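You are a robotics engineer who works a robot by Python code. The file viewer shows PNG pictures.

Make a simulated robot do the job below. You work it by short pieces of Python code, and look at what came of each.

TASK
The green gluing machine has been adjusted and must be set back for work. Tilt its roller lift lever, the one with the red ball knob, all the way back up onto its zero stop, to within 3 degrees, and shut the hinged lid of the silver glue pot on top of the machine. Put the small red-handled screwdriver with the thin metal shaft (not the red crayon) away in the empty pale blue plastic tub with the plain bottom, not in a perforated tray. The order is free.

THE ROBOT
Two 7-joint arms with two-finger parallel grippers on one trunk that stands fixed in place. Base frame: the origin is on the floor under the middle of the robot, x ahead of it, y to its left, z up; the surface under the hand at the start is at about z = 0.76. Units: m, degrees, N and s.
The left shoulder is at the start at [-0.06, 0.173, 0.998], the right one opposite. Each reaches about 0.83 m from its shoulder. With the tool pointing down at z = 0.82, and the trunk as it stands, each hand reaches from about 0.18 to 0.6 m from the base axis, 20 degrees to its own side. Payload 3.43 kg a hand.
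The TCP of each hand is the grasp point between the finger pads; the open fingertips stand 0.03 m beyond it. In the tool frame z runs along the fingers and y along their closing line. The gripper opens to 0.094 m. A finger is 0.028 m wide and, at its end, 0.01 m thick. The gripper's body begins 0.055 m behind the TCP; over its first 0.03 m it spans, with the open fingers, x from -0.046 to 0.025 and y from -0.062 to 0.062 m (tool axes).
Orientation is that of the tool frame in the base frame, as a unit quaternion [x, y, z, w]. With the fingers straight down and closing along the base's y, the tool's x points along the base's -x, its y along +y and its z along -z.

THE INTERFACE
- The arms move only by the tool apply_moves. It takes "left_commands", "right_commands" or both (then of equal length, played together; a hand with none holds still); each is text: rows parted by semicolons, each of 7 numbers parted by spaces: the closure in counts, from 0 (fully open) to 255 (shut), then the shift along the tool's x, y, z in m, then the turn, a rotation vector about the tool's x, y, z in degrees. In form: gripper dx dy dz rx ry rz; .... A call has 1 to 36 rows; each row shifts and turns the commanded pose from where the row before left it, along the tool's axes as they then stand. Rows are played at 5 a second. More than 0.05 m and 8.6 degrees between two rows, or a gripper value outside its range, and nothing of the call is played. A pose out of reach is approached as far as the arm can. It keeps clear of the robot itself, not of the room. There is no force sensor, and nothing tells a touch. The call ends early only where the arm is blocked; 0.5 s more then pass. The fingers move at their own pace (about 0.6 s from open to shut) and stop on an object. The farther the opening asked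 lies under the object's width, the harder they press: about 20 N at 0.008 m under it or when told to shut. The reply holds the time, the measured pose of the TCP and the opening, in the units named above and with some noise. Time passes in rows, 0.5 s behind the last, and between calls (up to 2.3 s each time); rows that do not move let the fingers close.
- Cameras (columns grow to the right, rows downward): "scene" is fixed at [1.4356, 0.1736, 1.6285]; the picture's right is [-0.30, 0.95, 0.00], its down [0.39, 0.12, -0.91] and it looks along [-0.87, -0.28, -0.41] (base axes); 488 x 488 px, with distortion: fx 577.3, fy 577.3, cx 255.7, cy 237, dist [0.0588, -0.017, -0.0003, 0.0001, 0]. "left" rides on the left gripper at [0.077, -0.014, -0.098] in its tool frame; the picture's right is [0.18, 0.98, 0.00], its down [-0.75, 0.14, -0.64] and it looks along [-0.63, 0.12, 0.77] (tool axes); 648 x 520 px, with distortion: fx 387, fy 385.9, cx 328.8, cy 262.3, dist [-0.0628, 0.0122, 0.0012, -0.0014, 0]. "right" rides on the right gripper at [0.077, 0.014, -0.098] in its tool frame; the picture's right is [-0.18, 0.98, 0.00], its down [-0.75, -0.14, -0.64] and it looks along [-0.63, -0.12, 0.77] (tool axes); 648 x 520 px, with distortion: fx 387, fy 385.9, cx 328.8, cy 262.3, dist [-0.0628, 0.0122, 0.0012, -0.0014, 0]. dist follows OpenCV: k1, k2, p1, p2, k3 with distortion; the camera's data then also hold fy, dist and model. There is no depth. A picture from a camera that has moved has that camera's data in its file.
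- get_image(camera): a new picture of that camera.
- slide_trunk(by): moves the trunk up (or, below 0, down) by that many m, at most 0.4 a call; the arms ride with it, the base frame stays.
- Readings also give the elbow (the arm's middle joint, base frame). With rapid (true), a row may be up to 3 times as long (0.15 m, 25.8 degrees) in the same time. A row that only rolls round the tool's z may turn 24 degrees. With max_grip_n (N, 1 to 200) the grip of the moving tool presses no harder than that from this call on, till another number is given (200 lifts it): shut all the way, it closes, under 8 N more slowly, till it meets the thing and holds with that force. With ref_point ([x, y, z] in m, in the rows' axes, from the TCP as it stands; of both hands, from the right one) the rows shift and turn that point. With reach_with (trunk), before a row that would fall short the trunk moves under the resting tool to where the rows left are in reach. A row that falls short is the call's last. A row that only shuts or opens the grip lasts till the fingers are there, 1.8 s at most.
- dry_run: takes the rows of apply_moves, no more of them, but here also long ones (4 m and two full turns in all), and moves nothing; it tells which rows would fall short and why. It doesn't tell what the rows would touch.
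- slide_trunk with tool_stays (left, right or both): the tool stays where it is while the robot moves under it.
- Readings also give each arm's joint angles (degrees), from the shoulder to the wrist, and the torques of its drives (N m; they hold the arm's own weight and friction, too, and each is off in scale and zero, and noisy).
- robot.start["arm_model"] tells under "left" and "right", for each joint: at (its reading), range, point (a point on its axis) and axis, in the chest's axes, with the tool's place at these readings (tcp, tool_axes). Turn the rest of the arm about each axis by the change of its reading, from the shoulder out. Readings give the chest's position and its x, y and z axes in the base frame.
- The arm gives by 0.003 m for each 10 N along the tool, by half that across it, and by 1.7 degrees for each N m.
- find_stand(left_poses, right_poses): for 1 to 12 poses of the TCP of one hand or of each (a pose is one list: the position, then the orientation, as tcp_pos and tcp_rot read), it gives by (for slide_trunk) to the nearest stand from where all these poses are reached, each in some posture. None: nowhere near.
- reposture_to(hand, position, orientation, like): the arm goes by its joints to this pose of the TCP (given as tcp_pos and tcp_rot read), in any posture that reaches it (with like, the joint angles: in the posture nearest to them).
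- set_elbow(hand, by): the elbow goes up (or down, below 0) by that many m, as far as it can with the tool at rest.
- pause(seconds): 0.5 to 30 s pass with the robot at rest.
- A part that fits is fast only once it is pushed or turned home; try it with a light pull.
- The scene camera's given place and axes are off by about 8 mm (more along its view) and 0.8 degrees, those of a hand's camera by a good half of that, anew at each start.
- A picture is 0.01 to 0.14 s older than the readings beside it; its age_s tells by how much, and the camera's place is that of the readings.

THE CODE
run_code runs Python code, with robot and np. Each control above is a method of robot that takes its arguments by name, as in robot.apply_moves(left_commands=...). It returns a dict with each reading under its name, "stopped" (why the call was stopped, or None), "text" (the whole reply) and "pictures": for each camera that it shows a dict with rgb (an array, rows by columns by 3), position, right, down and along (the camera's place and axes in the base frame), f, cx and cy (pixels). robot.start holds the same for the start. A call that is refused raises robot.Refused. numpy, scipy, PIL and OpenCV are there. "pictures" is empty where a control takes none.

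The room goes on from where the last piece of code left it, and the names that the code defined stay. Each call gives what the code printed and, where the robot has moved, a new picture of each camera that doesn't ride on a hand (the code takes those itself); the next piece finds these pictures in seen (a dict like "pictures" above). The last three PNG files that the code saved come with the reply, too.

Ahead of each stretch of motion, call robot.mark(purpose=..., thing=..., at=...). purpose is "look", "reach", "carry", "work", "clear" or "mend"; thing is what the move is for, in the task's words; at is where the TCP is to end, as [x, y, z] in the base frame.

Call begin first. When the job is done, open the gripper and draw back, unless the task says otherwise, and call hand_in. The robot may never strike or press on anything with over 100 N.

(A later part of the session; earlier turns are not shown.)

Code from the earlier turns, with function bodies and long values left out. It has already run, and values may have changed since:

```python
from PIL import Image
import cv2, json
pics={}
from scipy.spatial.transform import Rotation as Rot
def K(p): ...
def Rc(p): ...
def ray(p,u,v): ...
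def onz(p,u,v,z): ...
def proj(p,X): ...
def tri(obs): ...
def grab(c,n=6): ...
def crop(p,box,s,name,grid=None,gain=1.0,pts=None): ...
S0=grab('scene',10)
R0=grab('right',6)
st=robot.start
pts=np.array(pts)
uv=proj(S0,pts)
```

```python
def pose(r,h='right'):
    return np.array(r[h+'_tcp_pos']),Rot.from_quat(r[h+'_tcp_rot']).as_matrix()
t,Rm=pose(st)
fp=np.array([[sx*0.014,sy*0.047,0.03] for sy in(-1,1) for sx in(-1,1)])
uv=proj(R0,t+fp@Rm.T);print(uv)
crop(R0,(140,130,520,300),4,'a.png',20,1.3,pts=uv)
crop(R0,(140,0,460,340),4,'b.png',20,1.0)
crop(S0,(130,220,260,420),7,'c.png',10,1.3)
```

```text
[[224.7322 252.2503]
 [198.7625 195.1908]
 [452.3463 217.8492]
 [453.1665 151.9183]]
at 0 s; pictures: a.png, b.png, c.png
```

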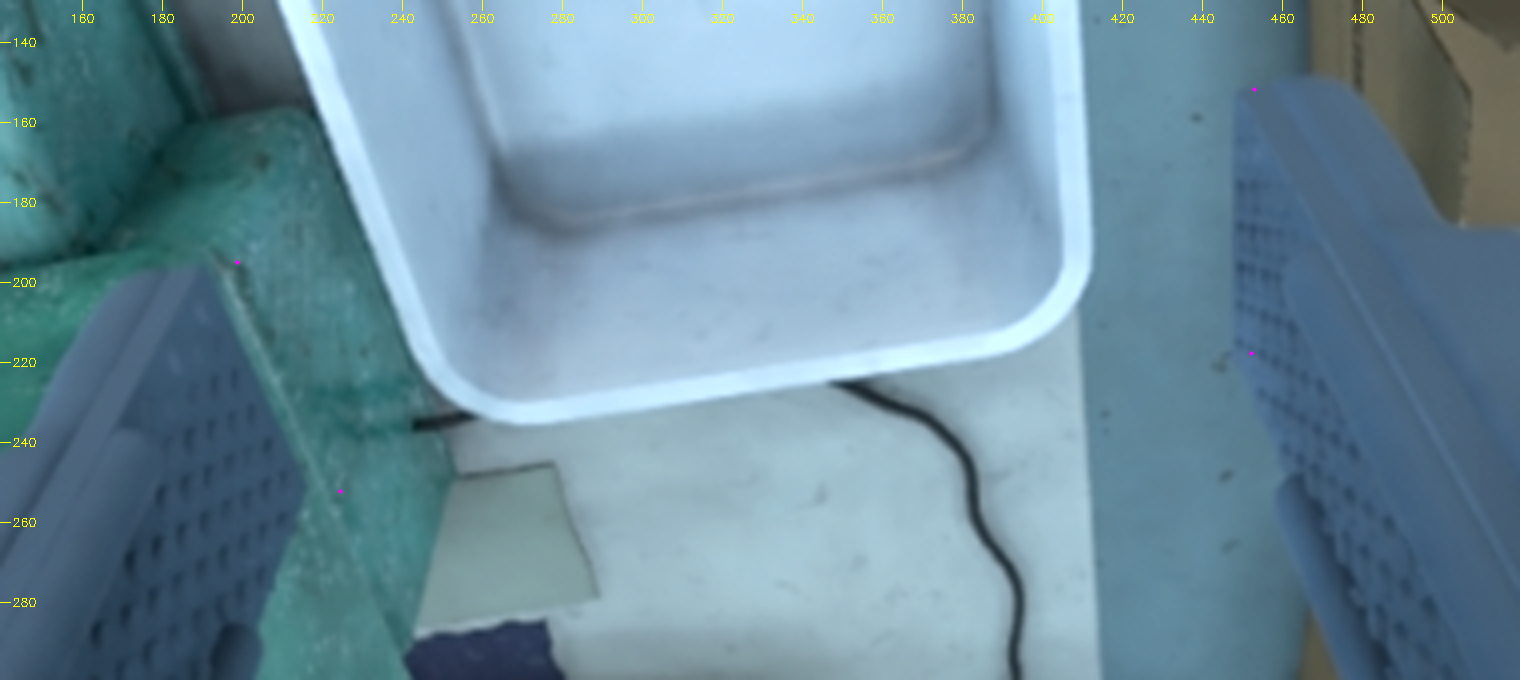

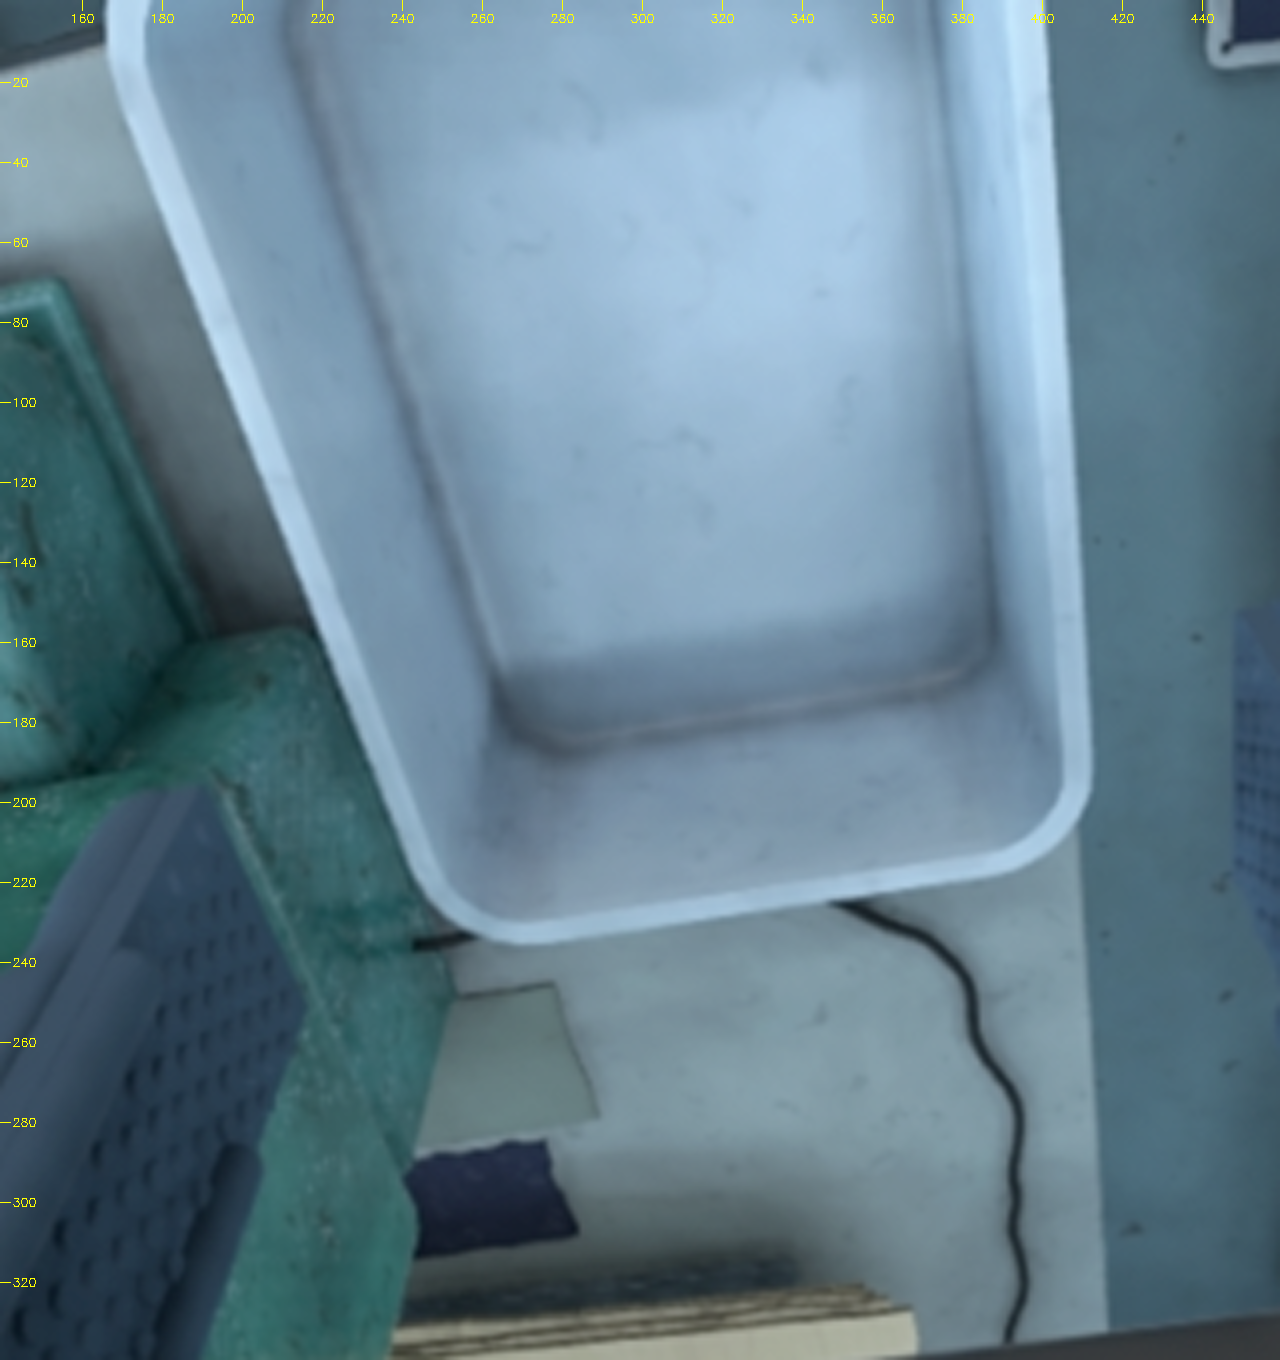

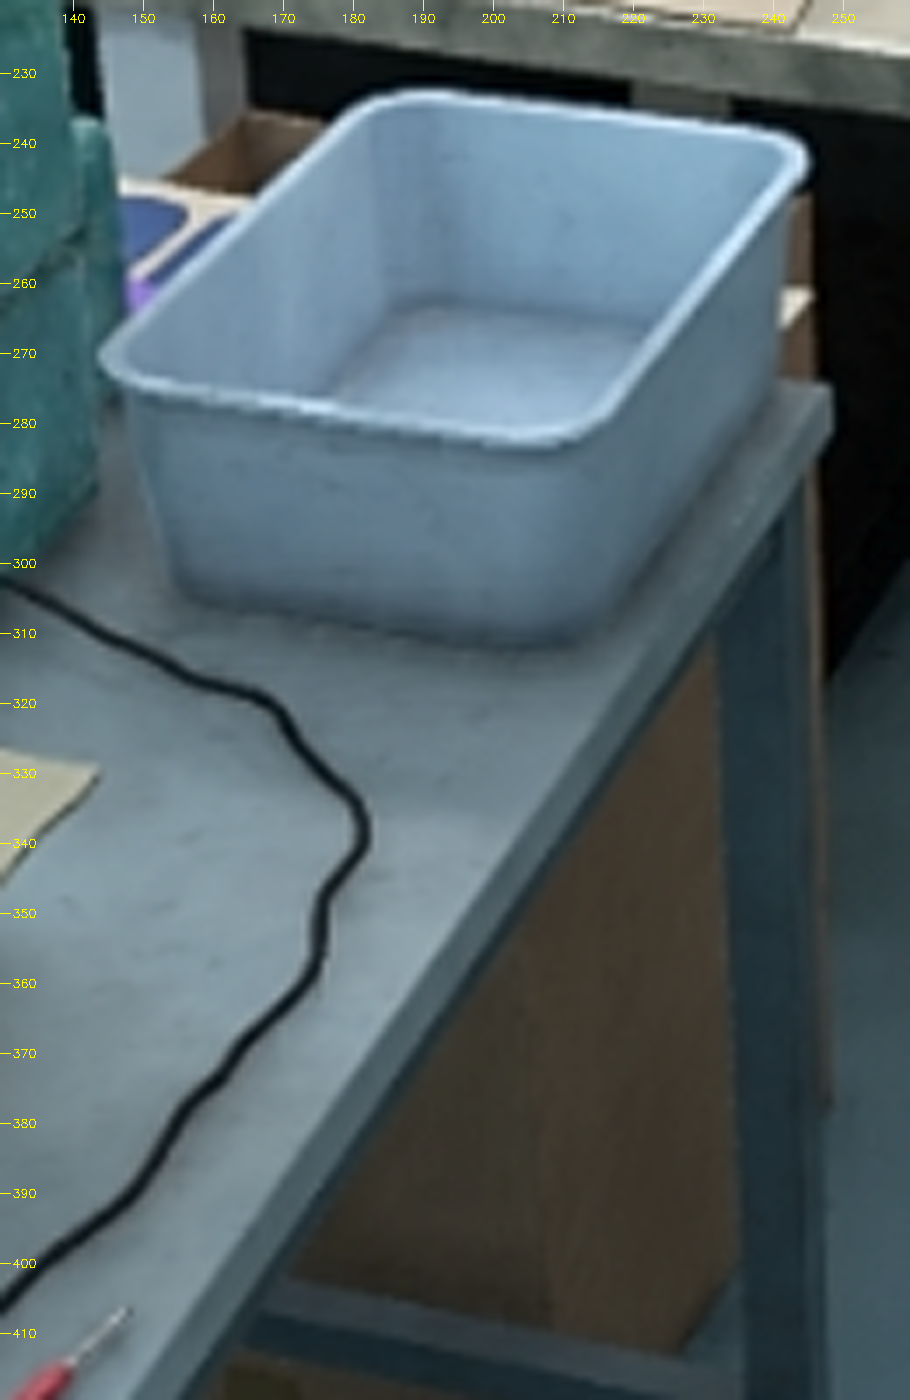

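```python
from scipy.optimize import least_squares
def tagpic(p,cam,r=None):
    p['cam']=cam
    if r is not None: p['t'],p['R']=pose(r)
    return p
tagpic(S0,'scene'); tagpic(R0,'right',st)
CAL=np.zeros(12)
def corr(p,c=None):
    c=CAL if c is None else c
    d=c[:6] if p['cam']=='scene' else c[6:12]
    R=Rc(p); q=dict(p)
    q['position']=p['position']+R@d[:3]
    R2=R@Rot.from_rotvec(d[3:]).as_matrix()
    q['right'],q['down'],q['along']=R2.T
    return q
OBS=[]  # (name,pic,u,v,sigma)
KN=[]   # (pic,X,u,v,sigma)
PZ={}   # name:(z,sigma)
def add(n,*o,s=1.0):
    for p,u,v in o: OBS.append((n,p,u,v,s))
add('plug',(S0,123.5,300),(R0,243,236))
add('card',(S0,143.5,330),(R0,368,327))
add('c1',(S0,168,320),(R0,377,239),s=2)
add('c2',(S0,181.5,337),(R0,394,280),s=2)
add('c3',(S0,175,358),(R0,395,320),s=2)
add('mb',(S0,114,317),(R0,253,248),s=1.5)
for n in['c1','c2','c3']:PZ[n]=(0.763,0.006)
tr=np.array(st['right_tcp_pos']);tl=np.array(st['left_tcp_pos'])
for X,uv in [(tr+[0,-.053,-.03],(193,151.3)),(tr+[0,.053,-.03],(227.5,154)),(tl+[0,-.053,-.03],(403.7,218.3)),(tl+[0,.053,-.03],(458.8,223.6))]:
    KN.append((S0,X,*uv,0.8))
for X,uv in zip(t+fp@Rm.T,[(216.5,251),(191,196),(448.5,219),(448.5,152)]):
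    KN.append((R0,X,*uv,3))
def BA(verbose=True):
    global CAL,PT
    names=sorted({o[0] for o in OBS})
    x0=[CAL]
    for n in names: x0.append(tri([(corr(o[1]),o[2],o[3]) for o in OBS if o[0]==n])[0])
    x0=np.concatenate(x0)
    sig=np.array([.006,.006,.012]+[np.radians(.6)]*3+[.003,.003,.005]+[np.radians(.35)]*3)
    def f(x):
        c=x[:12];P=dict(zip(names,x[12:].reshape(-1,3)));r=list(c/sig);cache={}
        def C(p):
            if id(p) not in cache: cache[id(p)]=corr(p,c)
            return cache[id(p)]
        for n,p,u,v,s in OBS: r+=list((proj(C(p),P[n])-[u,v])/s)
        for p,X,u,v,s in KN: r+=list((proj(C(p),X)-[u,v])/s)
        for n,(z,s) in PZ.items(): r.append((P[n][2]-z)/s)
        return np.array(r)
    so=least_squares(f,x0,loss='soft_l1',f_scale=2,x_scale=0.01)
    CAL=so.x[:12];PT=dict(zip(names,so.x[12:].reshape(-1,3)))
    if verbose:
        print('scene',CAL[:3],np.degrees(CAL[3:6]),'hand',CAL[6:9],np.degrees(CAL[9:]))
        for n in names: print(n,PT[n],[np.round(proj(corr(o[1]),PT[n])-o[2:4],1).tolist() for o in OBS if o[0]==n])
        print('known',[np.round(proj(corr(p),X)-[u,v],1).tolist() for p,X,u,v,s in KN])
BA()
Sc=corr(S0);Rr=corr(R0)
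for nm,(u,v) in dict(sd_end=(118.5,435),sd_neck=(138.5,415.5),sd_tip=(148,406.5),tabcorner=(248,276),m1=(12,300),m2=(114,317.5),m3=(143.5,289)).items():
    print(nm,onz(Sc,u,v,0.765 if nm[:2]=='sd' else .76))
print('backtopL',[ (z,onz(Rr,20,325,z)) for z in(1.0,1.02,1.04)])
print('backtopR',[ (z,onz(Sc,133,190.5,z)) for z in(1.0,1.02,1.04,1.06)])
print('fronttop',[ (z,onz(Sc,95,216,z)) for z in(1.0,1.02,1.04,1.06)])
print('potbase',[ (z,onz(Sc,109.5,192.5,z)) for z in(1.0,1.02,1.04,1.06)])
print('tub',[onz(Sc,u,v,.868) for u,v in[(141,273),(213,284),(248,239),(181,231)]])
```

```text
scene [-0.0058  0.0014  0.0005] [-0.1194 -0.1755  0.4454] hand [0.0022 0.0016 0.0025] [ 0.8982  0.0317 -0.2175]
c1 [ 0.2488 -0.4252  0.7808] [[13.6, 5.0], [-3.1, 0.3]]
c2 [ 0.328  -0.398   0.7931] [[-3.3, 2.1], [1.2, -2.4]]
c3 [ 0.4211 -0.4005  0.7965] [[-14.4, 1.1], [2.7, -4.4]]
card [ 0.3874 -0.4572  0.8458] [[0.7, 0.2], [-0.4, 0.3]]
mb [ 0.2423 -0.6329  0.7638] [[0.4, 0.2], [-0.2, 0.2]]
plug [ 0.1951 -0.6292  0.7937] [[-0.4, -0.2], [0.2, -0.1]]
known [[0.4, -0.6], [0.5, -0.4], [-0.1, -0.2], [-0.6, 0.1], [1.1, 2.9], [-0.1, -0.6], [-0.0, 0.5], [0.3, 0.1]]
sd_end [ 0.6416 -0.3894  0.765 ]
sd_neck [ 0.5782 -0.3778  0.765 ]
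sd_tip [ 0.5467 -0.3715  0.765 ]
tabcorner [-0.1021 -0.3552  0.76  ]
m1 [ 0.2382 -0.9738  0.76  ]
m2 [ 0.2387 -0.6369  0.76  ]
m3 [ 0.0694 -0.6345  0.76  ]
backtopL [(1.0, array([ 0.1371, -0.8526,  1.    ])), (1.02, array([ 0.1193, -0.8242,  1.02  ])), (1.04, array([ 0.1015, -0.7957,  1.04  ]))]
backtopR [(1.0, array([-0.1254, -0.7509,  1.    ])), (1.02, array([-0.0756, -0.7216,  1.02  ])), (1.04, array([-0.0257, -0.6922,  1.04  ])), (1.06, array([ 0.0241, -0.6629,  1.06  ]))]
fronttop [(1.0, array([ 0.1021, -0.7489,  1.    ])), (1.02, array([ 0.1447, -0.7197,  1.02  ])), (1.04, array([ 0.1873, -0.6904,  1.04  ])), (1.06, array([ 0.2299, -0.6612,  1.06  ]))]
potbase [(1.0, array([-0.0868, -0.8135,  1.    ])), (1.02, array([-0.0382, -0.7822,  1.02  ])), (1.04, array([ 0.0104, -0.7509,  1.04  ])), (1.06, array([ 0.0591, -0.7196,  1.06  ]))]
tub [array([ 0.1592, -0.5847,  0.868 ]), array([ 0.1608, -0.3666,  0.868 ]), array([-0.1472, -0.3686,  0.868 ]), array([-0.1447, -0.5997,  0.868 ])]
at 0 s; pictures: none, as the robot has not moved
```

```python
OBS[:]=[o for o in OBS if o[0] not in('c1','c2','c3')];PZ.clear()
BA()
Sc=corr(S0);Rr=corr(R0)
for uv in [(130,302),(157,317),(168,320),(172,326),(181.5,338),(175.5,350),(175,358),(160,374),(149,389),(135,400),(120,413),(108,424),(90,445)]:
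    X=onz(Sc,*uv,0.763);print(uv,X,proj(Rr,X))
for nm,(u,v) in dict(sd_end=(118.5,435),sd_neck=(138.5,415.5),sd_tip=(148,406.5),tabcorner=(248,276),m1=(12,300),m2=(114,317.5),m3=(143.5,289)).items():
    print(nm,onz(Sc,u,v,0.765 if nm[:2]=='sd' else .76))
def onx(p,u,v,x):
    o,d=ray(p,u,v); return o+d*(x-o[0])/d[0]
def ony(p,u,v,y):
    o,d=ray(p,u,v); return o+d*(y-o[1])/d[1]
print('backtopL',[ onx(Rr,20,325,x) for x in(.07,.08)])
print('hub',[ onx(Rr,124,252,x) for x in(.06,.07,.08)])
print('hub scene',[ onx(Sc,136,204,x) for x in(.04,.06,.07,.08)])
print('ball scene',[ onx(Sc,155.5,183,x) for x in(0,.02,.04,.06,.07,.08)])
print('backtopR',[ ony(Sc,134,191,y) for y in(-.635,-.645)])
print('pot top',[ onx(Sc,106,158,x) for x in(.11,.12,.13,.14)])
print('pot base',[ onx(Sc,109.5,192.5,x) for x in(.11,.12,.13,.14)])
print('lid top',[ onx(Sc,135,127.5,x) for x in(.11,.12,.13,.14)])
print('lid knob',[ onx(Sc,136.5,139.5,x) for x in(.11,.12,.13,.14)])
```

```text
scene [-0.0017  0.0001  0.0048] [-0.1071 -0.3316  0.6618] hand [ 0.0018 -0.0002  0.002 ] [ 0.084   0.2134 -0.0229]
card [ 0.3913 -0.456   0.8529] [[0.0, 0.0], [-0.0, 0.0]]
mb [ 0.246  -0.6309  0.771 ] [[0.2, 0.1], [-0.1, 0.1]]
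plug [ 0.1986 -0.6272  0.8003] [[-0.5, -0.3], [0.3, -0.2]]
known [[0.1, 0.1], [0.2, 0.1], [0.0, -0.1], [-0.1, 0.1], [1.2, 2.2], [-0.2, -0.7], [-0.6, -0.5], [-0.1, -0.4]]
(130, 302) [ 0.1489 -0.6368  0.763 ] [231.4866 197.9537]
(157, 317) [ 0.201  -0.5236  0.763 ] [308.4276 213.9964]
(168, 320) [ 0.2065 -0.4873  0.763 ] [331.0093 213.3328]
(172, 326) [ 0.2309 -0.4636  0.763 ] [347.6958 223.3746]
(181.5, 338) [ 0.2762 -0.4149  0.763 ] [379.7262 240.578 ]
(175.5, 350) [ 0.3296 -0.4072  0.763 ] [386.9091 263.3054]
(175, 358) [ 0.3608 -0.394   0.763 ] [395.4978 274.9867]
(160, 374) [ 0.4289 -0.4013  0.763 ] [394.2799 300.8717]
(149, 389) [ 0.4859 -0.4009  0.763 ] [396.5144 319.9016]
(135, 400) [ 0.5288 -0.4134  0.763 ] [392.0521 333.8455]
(120, 413) [ 0.5756 -0.4241  0.763 ] [388.8296 347.8386]
(108, 424) [ 0.6127 -0.4312  0.763 ] [387.0095 358.1194]
(90, 445) [ 0.6757 -0.4344  0.763 ] [387.8865 373.8875]
sd_end [ 0.6367 -0.392   0.765 ]
sd_neck [ 0.5733 -0.3804  0.765 ]
sd_tip [ 0.5419 -0.3741  0.765 ]
tabcorner [-0.106  -0.3579  0.76  ]
m1 [ 0.2305 -0.9803  0.76  ]
m2 [ 0.2327 -0.6407  0.76  ]
m3 [ 0.0634 -0.6384  0.76  ]
backtopL [array([ 0.07  , -0.7433,  1.0784]), array([ 0.08  , -0.759 ,  1.0674])]
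hub [array([ 0.06  , -0.667 ,  1.0048]), array([ 0.07  , -0.6795,  0.9894]), array([ 0.08 , -0.692,  0.974])]
hub scene [array([ 0.04  , -0.6473,  1.0284]), array([ 0.06  , -0.6356,  1.037 ]), array([ 0.07  , -0.6297,  1.0413]), array([ 0.08  , -0.6238,  1.0456])]
ball scene [array([ 0.    , -0.5996,  1.0839]), array([ 0.02  , -0.5889,  1.0915]), array([ 0.04  , -0.5781,  1.0991]), array([ 0.06  , -0.5674,  1.1067]), array([ 0.07  , -0.562 ,  1.1105]), array([ 0.08  , -0.5566,  1.1142])]
backtopR [array([ 0.0643, -0.635 ,  1.078 ]), array([ 0.0473, -0.645 ,  1.0711])]
pot top [array([ 0.11  , -0.6825,  1.1833]), array([ 0.12  , -0.676 ,  1.1867]), array([ 0.13  , -0.6696,  1.19  ]), array([ 0.14  , -0.6631,  1.1934])]
pot base [array([ 0.11  , -0.6852,  1.0843]), array([ 0.12  , -0.6788,  1.0884]), array([ 0.13  , -0.6723,  1.0925]), array([ 0.14  , -0.6658,  1.0966])]
lid top [array([ 0.11  , -0.585 ,  1.2727]), array([ 0.12  , -0.5793,  1.2754]), array([ 0.13  , -0.5736,  1.2781]), array([ 0.14  , -0.5679,  1.2807])]
lid knob [array([ 0.11  , -0.5843,  1.2412]), array([ 0.12  , -0.5786,  1.2441]), array([ 0.13  , -0.5728,  1.247 ]), array([ 0.14  , -0.5671,  1.2499])]
at 0 s; pictures: none, as the robot has not moved
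```

```python
from scipy.interpolate import PchipInterpolator, CubicSpline
from scipy.spatial.transform import Slerp, RotationSpline
DOWN=Rot.from_quat([0,1,0,0])
def RX(a):return Rot.from_euler('x',a,degrees=True)
def RY(a):return Rot.from_euler('y',a,degrees=True)
def RZ(a):return Rot.from_euler('z',a,degrees=True)
def G(w): return float(np.clip(255*(1-w/0.094),0,255))
CMD=dict(p=np.array(st['right_tcp_pos']),R=DOWN,g=0.)
LAST=st
def rows_from(poses,start=None):
    s=CMD if start is None else start
    p,R=s['p'],s['R'];out=[]
    for q,Q,g in poses:
        d=R.inv().apply(q-p);w=np.degrees((R.inv()*Q).as_rotvec())
        out.append('%d %.5f %.5f %.5f %.3f %.3f %.3f'%(round(g),*d,*w));p,R=q,Q
    return '; '.join(out)
def path(wps,v=0.04,w=7.5,start=None,ramp=2.0,n=None):
    s=CMD if start is None else start
    W=[(s['p'],s['R'],s['g'])]+[(np.array(a,float),b,c) for a,b,c in wps]
    L=[0]
    for a,b in zip(W,W[1:]): L.append(L[-1]+max(np.linalg.norm(b[0]-a[0])/v,np.degrees((a[1].inv()*b[1]).magnitude())/w,1e-3))
    L=np.array(L)
    P=PchipInterpolator(L,np.array([a[0] for a in W]));Gi=PchipInterpolator(L,[a[2] for a in W])
    Rs=Rot.concatenate([a[1] for a in W]); RS=Slerp(L,Rs)
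    u=np.linspace(0,L[-1],600);pp=P(u);rr=RS(u)
    c=np.maximum(np.linalg.norm(np.diff(pp,axis=0),axis=1)/v,np.degrees((rr[:-1].inv()*rr[1:]).magnitude())/w)+1e-9
    c=np.r_[0,np.cumsum(c)]
    N=n or int(np.ceil(c[-1]+ramp))
    sp=np.array([min(1,(i+.75)/(ramp+.25),(N-i-.25)/(ramp+.25)) for i in range(N)])
    k=np.cumsum(sp)/sp.sum()*c[-1]
    uu=np.clip(np.interp(k,c,u),0,L[-1])
    return [(P(x),RS(x),float(Gi(x))) for x in uu]
def dry(poses,start=None):
    r=robot.dry_run(right_commands=rows_from(poses,start));print(len(poses),'rows:',r['text']);return r
def show(r):
    print({k:r[k] for k in['clock','stopped','right_tcp_pos','right_finger_gap','right_joint angles','right_joint torques','right_elbow','chest position']})
    t,Rm=pose(r);print('err',t-CMD['p'],np.degrees((Rot.from_matrix(Rm)*CMD['R'].inv()).as_rotvec()))
def go(poses,**kw):
    global LAST
    r=robot.apply_moves(right_commands=rows_from(poses),**kw)
    CMD.update(p=np.array(poses[-1][0]),R=poses[-1][1],g=poses[-1][2]);LAST=r;show(r)
    if r['stopped']: print(r['text'])
    return r
def snap(n=4):
    a=tagpic(grab('right',n),'right',LAST);b=tagpic(grab('scene',n),'scene');return a,b
RL=RY(-45)*DOWN
print(RL.as_matrix())
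pa=path([([-0.06,-0.585,1.17],RL,0)])
dry(pa)
pb=[([0.027,-0.578,1.113],RL,0),([0.027,-0.62,1.14],RL,0),([0.027,-0.675,1.15],RL,0)]
dry([pa[-1]]+[(np.array(a),b,c) for a,b,c in pb])
```

```text
[[-0.7071  0.      0.7071]
 [ 0.      1.      0.    ]
 [-0.7071  0.     -0.7071]]
9 rows: every row is in reach
4 rows: every row is in reach
at 0 s; pictures: scene
```

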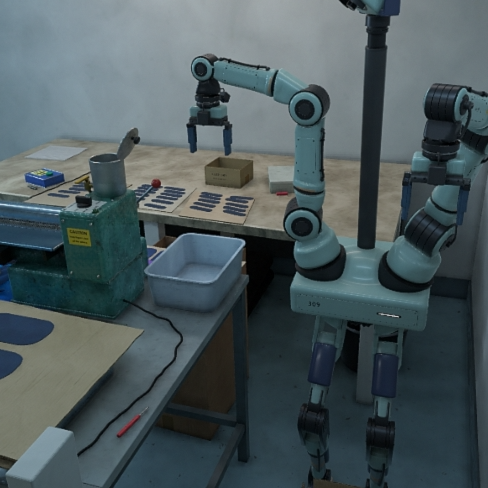

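```python
robot.mark(purpose='reach',thing='roller lift lever with the red ball knob',at=[-0.06,-0.585,1.17])
go(pa)
R1,S1=snap()
crop(R1,(0,0,648,400),2,'a.png',20,1.1)
crop(S1,(60,60,260,260),6,'b.png',10,1.3)
```

```text
{'clock': 2.4, 'stopped': None, 'right_tcp_pos': [-0.06, -0.5842, 1.1679], 'right_finger_gap': 0.0943, 'right_joint angles': [88.9, 5.2, -38.8, 74.4, 61.1, 115.1, -117.4], 'right_joint torques': [2.03, -13.35, -1.61, -4.95, 0.78, 0.24, 0.06], 'right_elbow': [-0.0401, -0.3359, 1.2763], 'chest position': [-0.0885, -0.0008, 1.0018]}
err [ 0.      0.0008 -0.0021] [-0.2118 -0.178  -0.0877]
at 2 s; pictures: scene, a.png, b.png
```

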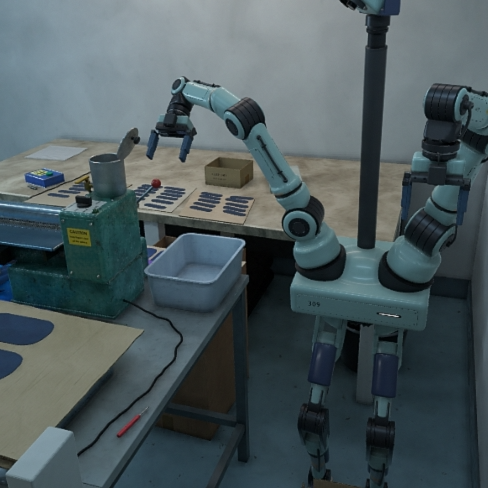

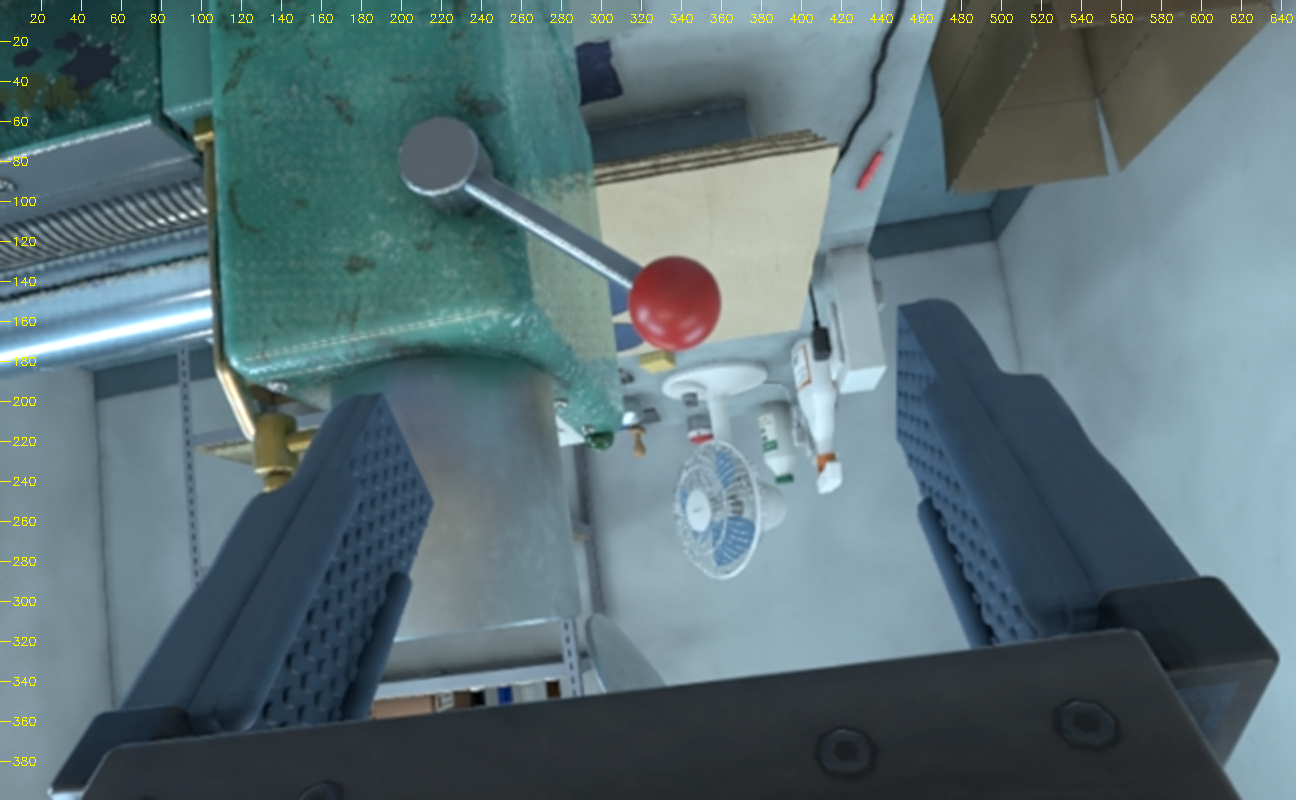

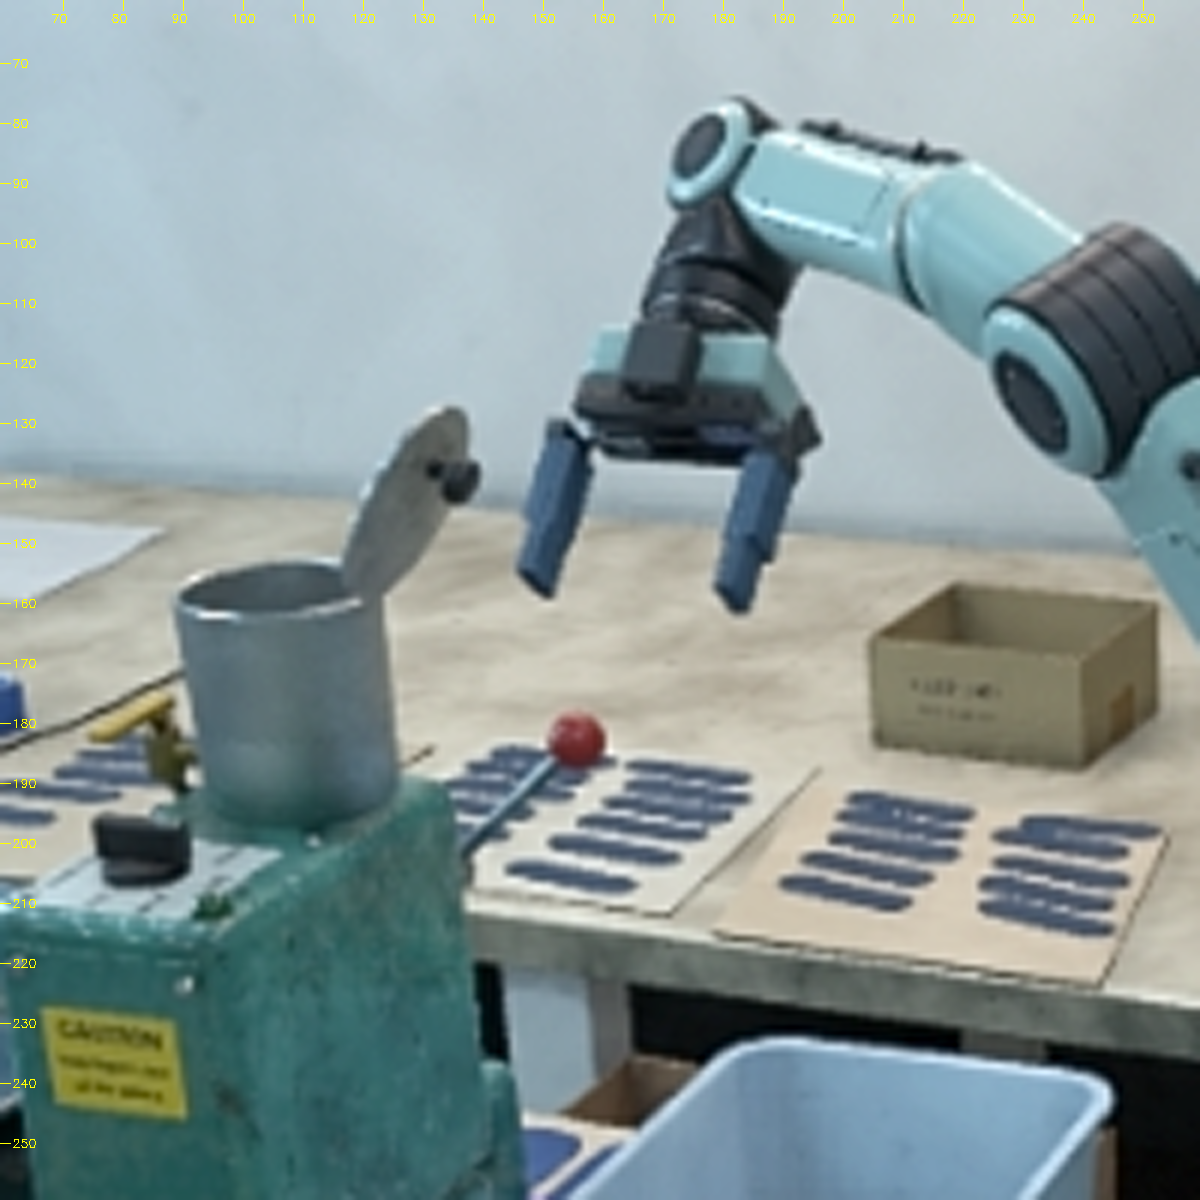

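```python
crop(R1,(180,30,380,200),7,'a.png',10,1.1)
crop(R1,(90,160,350,360),5,'b.png',10,1.2)
crop(R1,(380,30,480,130),10,'c.png',10,1.2)
```

```text
at 2 s; pictures: a.png, b.png, c.png
```

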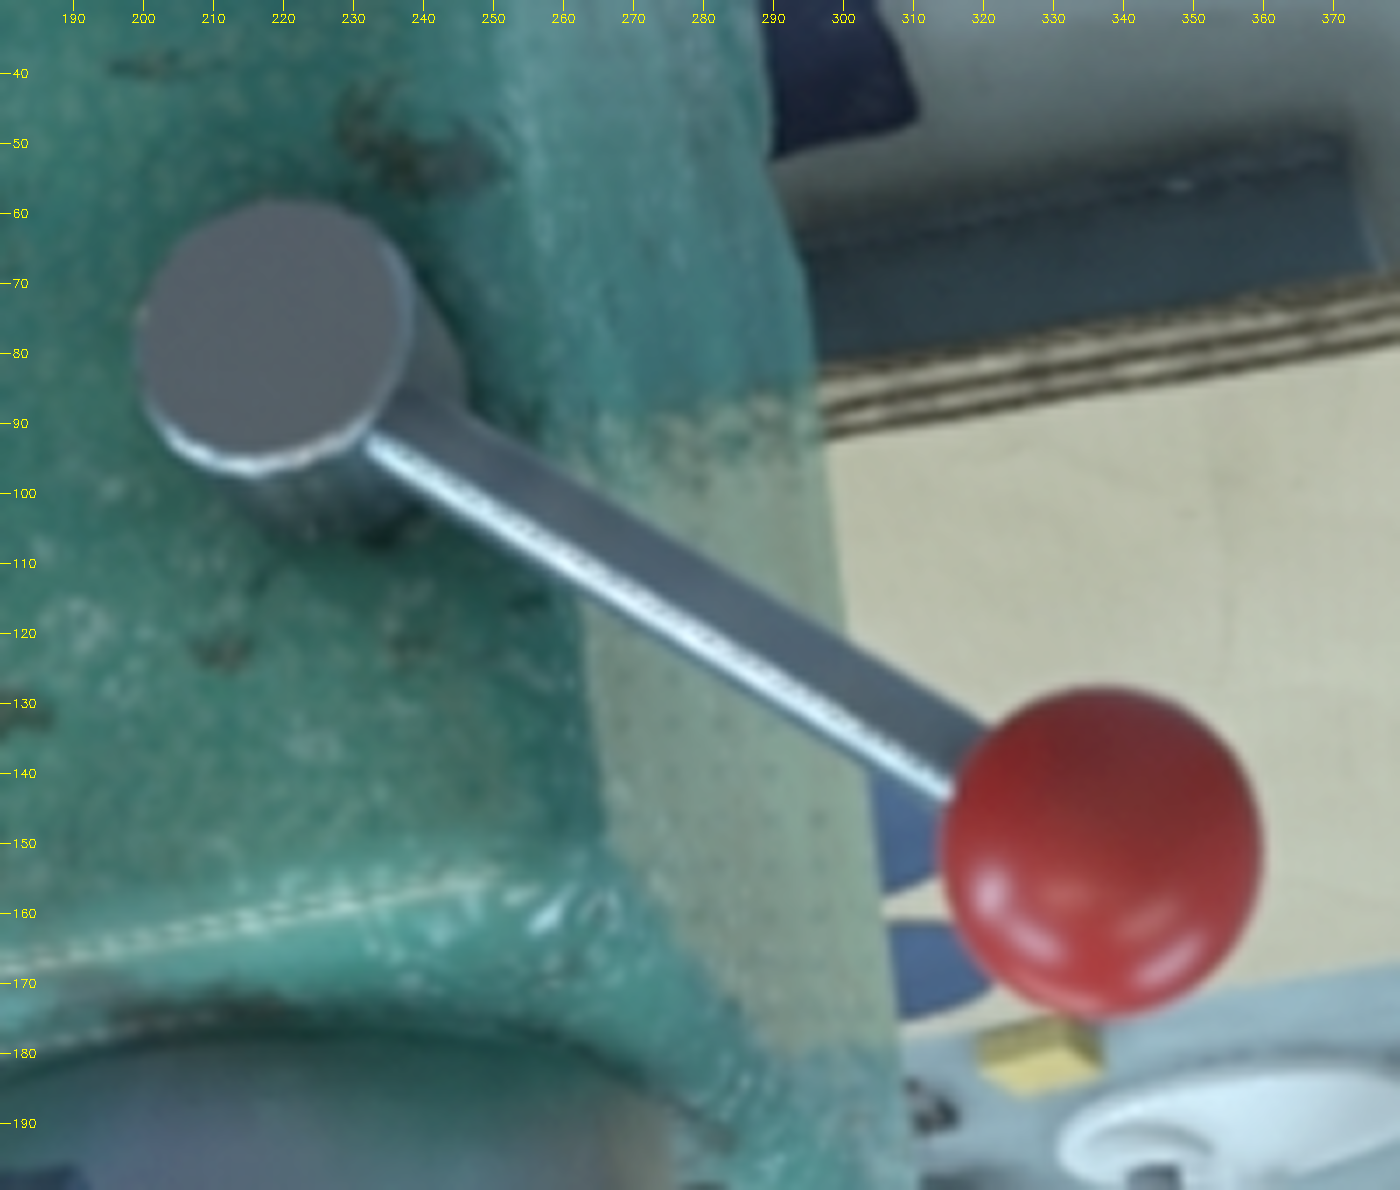

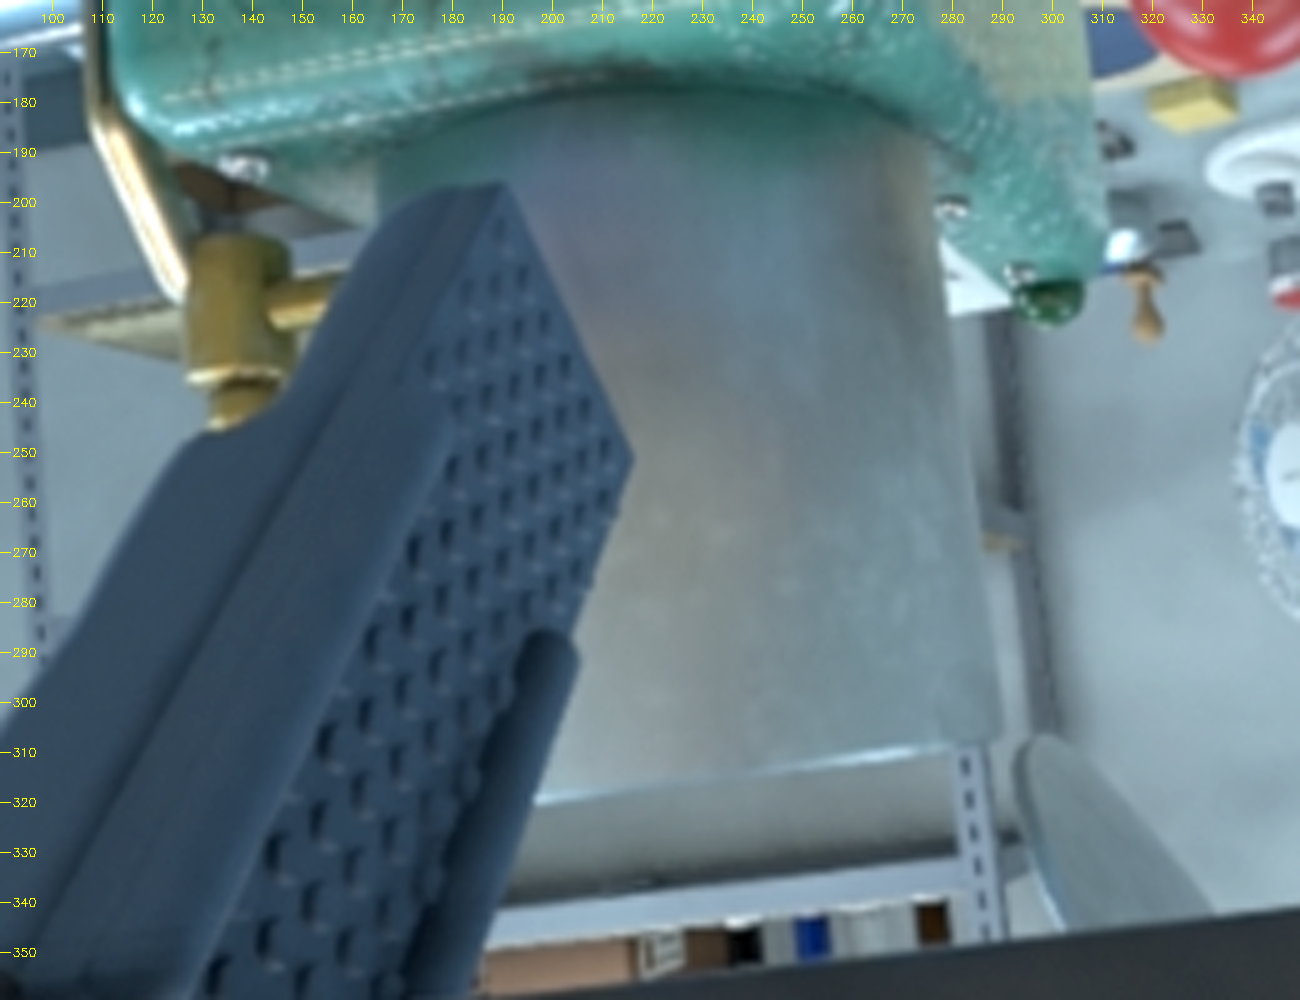

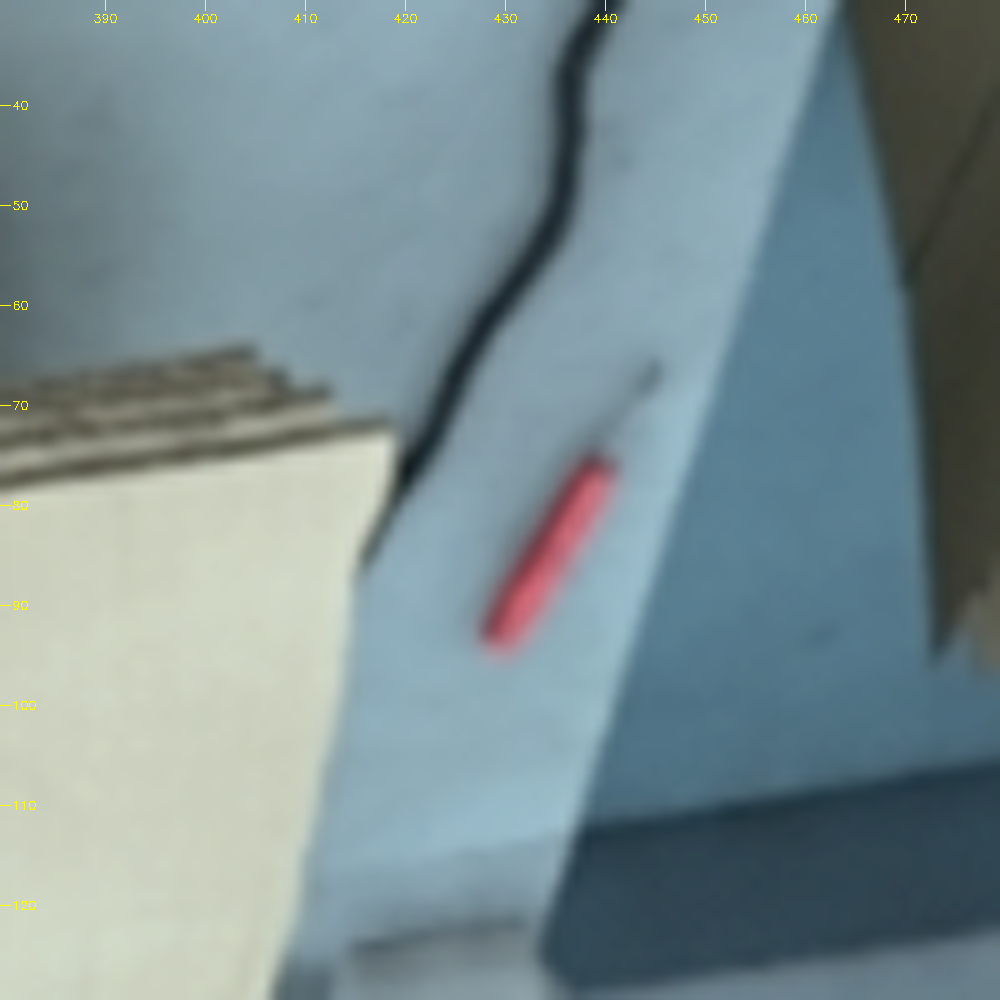

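```python
add('card',(R1,419,72.5))
add('ball',(S0,155.6,182.8),(R1,337,151.3),s=0.6)
add('sd_end',(S0,118.3,435),(R1,429.3,93.5))
add('sd_neck',(S0,138.5,415.5),(R1,439.3,76))
add('lamp',(S0,95,210.5),(R1,299.5,219.5))
add('screwA',(R0,30.5,333.5),(R1,138.5,193))
add('rust',(R0,81,288),(R1,178.5,131))
add('rag',(R0,283.5,308),(R1,311,47))
t1,Rm1=R1['t'],R1['R']
for sy,uv in[(-1,(148.8,157.3)),(1,(181.5,159.8))]:
    KN.append((S1,t1+Rm1@[0,sy*.053,.03],*uv,0.8))
BA()
Sc=corr(S0);Rr=corr(R0);R1c=corr(R1)
ball=PT['ball'];print('ball r',np.linalg.norm(ball-R1c['position'])*22.8/387*np.cos(np.radians(16)))
for x in(0.035,0.04,0.045,0.05,0.055,.06):
    H=onx(R1c,218.7,77.7,x);print(H,proj(Rr,H), 'rod',onx(R1c,238,90.5,x),onx(R1c,318,137.5,x))
crop(R0,(90,225,160,280),14,'a.png',10,1.3)
```

```text
scene [-0.0031 -0.0029  0.002 ] [-0.2391 -0.3106  0.7656] hand [ 0.002   0.0004 -0.0009] [0.1966 0.0668 0.022 ]
ball [ 0.0372 -0.5799  1.0983] [[0.2, 0.1], [-0.0, 0.0]]
card [ 0.3921 -0.4571  0.8535] [[0.2, -0.2], [0.2, 0.8], [-0.3, -0.6]]
lamp [ 0.2492 -0.6458  1.0888] [[-0.1, -0.2], [0.1, -0.1]]
mb [ 0.2456 -0.6333  0.7697] [[0.3, 0.2], [-0.2, 0.1]]
plug [ 0.1981 -0.6295  0.799 ] [[-0.4, -0.2], [0.2, -0.2]]
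rag [ 0.3985 -0.6191  0.7716] [[-0.0, 0.1], [0.0, -0.0]]
rust [ 0.0566 -0.6882  1.0555] [[-0.3, 0.3], [0.2, -0.3]]
screwA [ 0.0726 -0.7317  1.0885] [[-0.5, 0.4], [0.4, -0.6]]
sd_end [ 0.6391 -0.3949  0.766 ] [[-0.4, -0.1], [0.4, -0.2]]
sd_neck [ 0.5748 -0.3828  0.7651] [[-0.2, -0.0], [0.2, -0.1]]
known [[0.4, 0.0], [0.4, 0.0], [0.1, -0.2], [-0.2, -0.1], [3.6, 1.8], [2.9, -0.0], [-2.5, -0.6], [-2.5, 0.9], [-0.5, 0.0], [-0.1, 0.4]]
ball r 0.013535796899623294
[ 0.035  -0.6476  1.0369] [117.3144 249.8131] rod [ 0.035  -0.6359  1.0484] [ 0.035  -0.5898  1.0886]
[ 0.04   -0.6495  1.0336] [119.9533 252.152 ] rod [ 0.04   -0.6375  1.0453] [ 0.04   -0.5904  1.0864]
[ 0.045  -0.6513  1.0302] [122.5048 254.4122] rod [ 0.045  -0.639   1.0422] [ 0.045  -0.5909  1.0842]
[ 0.05   -0.6531  1.0268] [124.9731 256.5975] rod [ 0.05   -0.6406  1.0391] [ 0.05   -0.5914  1.082 ]
[ 0.055  -0.655   1.0235] [127.3623 258.7115] rod [ 0.055  -0.6421  1.036 ] [ 0.055  -0.5919  1.0798]
[ 0.06   -0.6568  1.0201] [129.6759 260.7577] rod [ 0.06   -0.6437  1.0328] [ 0.06   -0.5924  1.0776]
at 2 s; pictures: a.png
```

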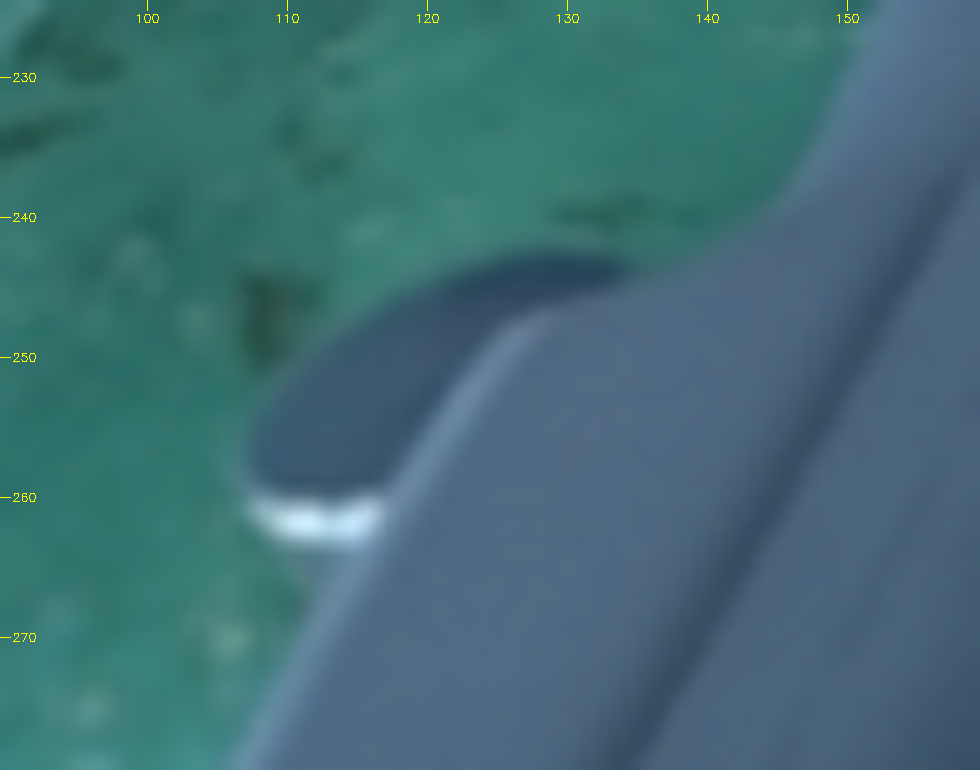

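```python
def cyl_fit(obs,x0):
    def f(x):
        r=[]
        for p,u,v in obs:
            o,d=ray(p,u,v);n=np.array([-d[1],d[0]]);n/=np.linalg.norm(n)
            r.append(abs((x[:2]-o[:2])@n)-x[2])
        return r
    s=least_squares(f,x0);return s.x,s.fun
pot,res=cyl_fit([(Sc,89.3,163),(Sc,93,191),(Sc,123.3,161),(Sc,125.8,188),(R1c,276,196),(R1c,283,250),(R1c,289.5,303),(R1c,165,195)],[.115,-.685,.05])
print(pot,res)
print('rim',onx(Sc,106,158,pot[0]),onx(R1c,289.5,307,pot[0]))
HUB=np.array([0.042,-0.650,1.032])
a0=np.degrees(np.arctan2(ball[1]-HUB[1],ball[2]-HUB[2]));print(a0,np.linalg.norm((ball-HUB)[1:]))
Rf=RZ(-15)*RY(-45)*DOWN
Rs=RX(-a0)*Rf
off=np.array([-0.002,0,0.017])
pg=ball-Rs.apply(off)
pre=pg-Rs.apply([0,0,0.045])
print(pg,pre,Rs.as_matrix())
pa=path([(pre,Rs,G(0.06))])
dry(pa)
arc=[(HUB+RX(a).apply(pg-HUB),RX(a)*Rs,255) for a in np.linspace(0,a0+15,8)]
dry([pa[-1]]+arc)
```

```text
[ 0.1128 -0.6829  0.0442] [-0.0003  0.0004  0.0009 -0.0008 -0.0005  0.0001  0.0003 -0.0001]
rim [ 0.1128 -0.6819  1.1846] [ 0.1128 -0.6375  1.1869]
46.62171197582299 0.09647065195696214
[ 0.0242 -0.5698  1.103 ] [-0.0065 -0.541   1.1189] [[-0.683   0.2588  0.683 ]
 [-0.3883  0.6634 -0.6396]
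 [-0.6187 -0.7021 -0.3526]]
9 rows: every row is in reach
9 rows: every row is in reach
at 2 s; pictures: scene
```

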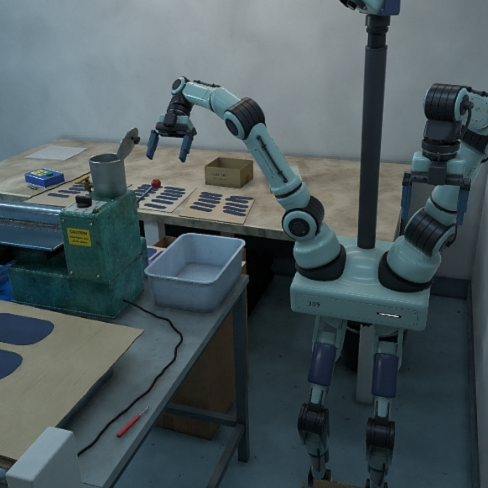

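```python
robot.mark(purpose='reach',thing='roller lift lever with the red ball knob',at=pg.tolist())
go(pa)
R2,S2=snap()
R2c=corr(R2)
print(proj(R2c,ball),proj(R2c,HUB))
crop(R2,(0,0,648,400),2,'a.png',20,1.1,pts=proj(R2c,[ball,HUB]))
crop(S2,(60,60,260,260),6,'b.png',10,1.3)
```

```text
{'clock': 5.0, 'stopped': None, 'right_tcp_pos': [-0.0068, -0.5388, 1.118], 'right_finger_gap': 0.06, 'right_joint angles': [86.7, -27.8, -26.2, 132.1, 84.8, 64.2, -165.5], 'right_joint torques': [0.36, -5.19, -0.37, -6.3, 0.82, 0.56, -0.02], 'right_elbow': [-0.0366, -0.1634, 1.3197], 'chest position': [-0.0892, 0.0003, 1.0017]}
err [-0.0003  0.0022 -0.0009] [ 0.0711  0.1177 -0.0782]
[322.6643 172.7901] [301.6007  -4.8871]
at 5 s; pictures: scene, a.png, b.png
```

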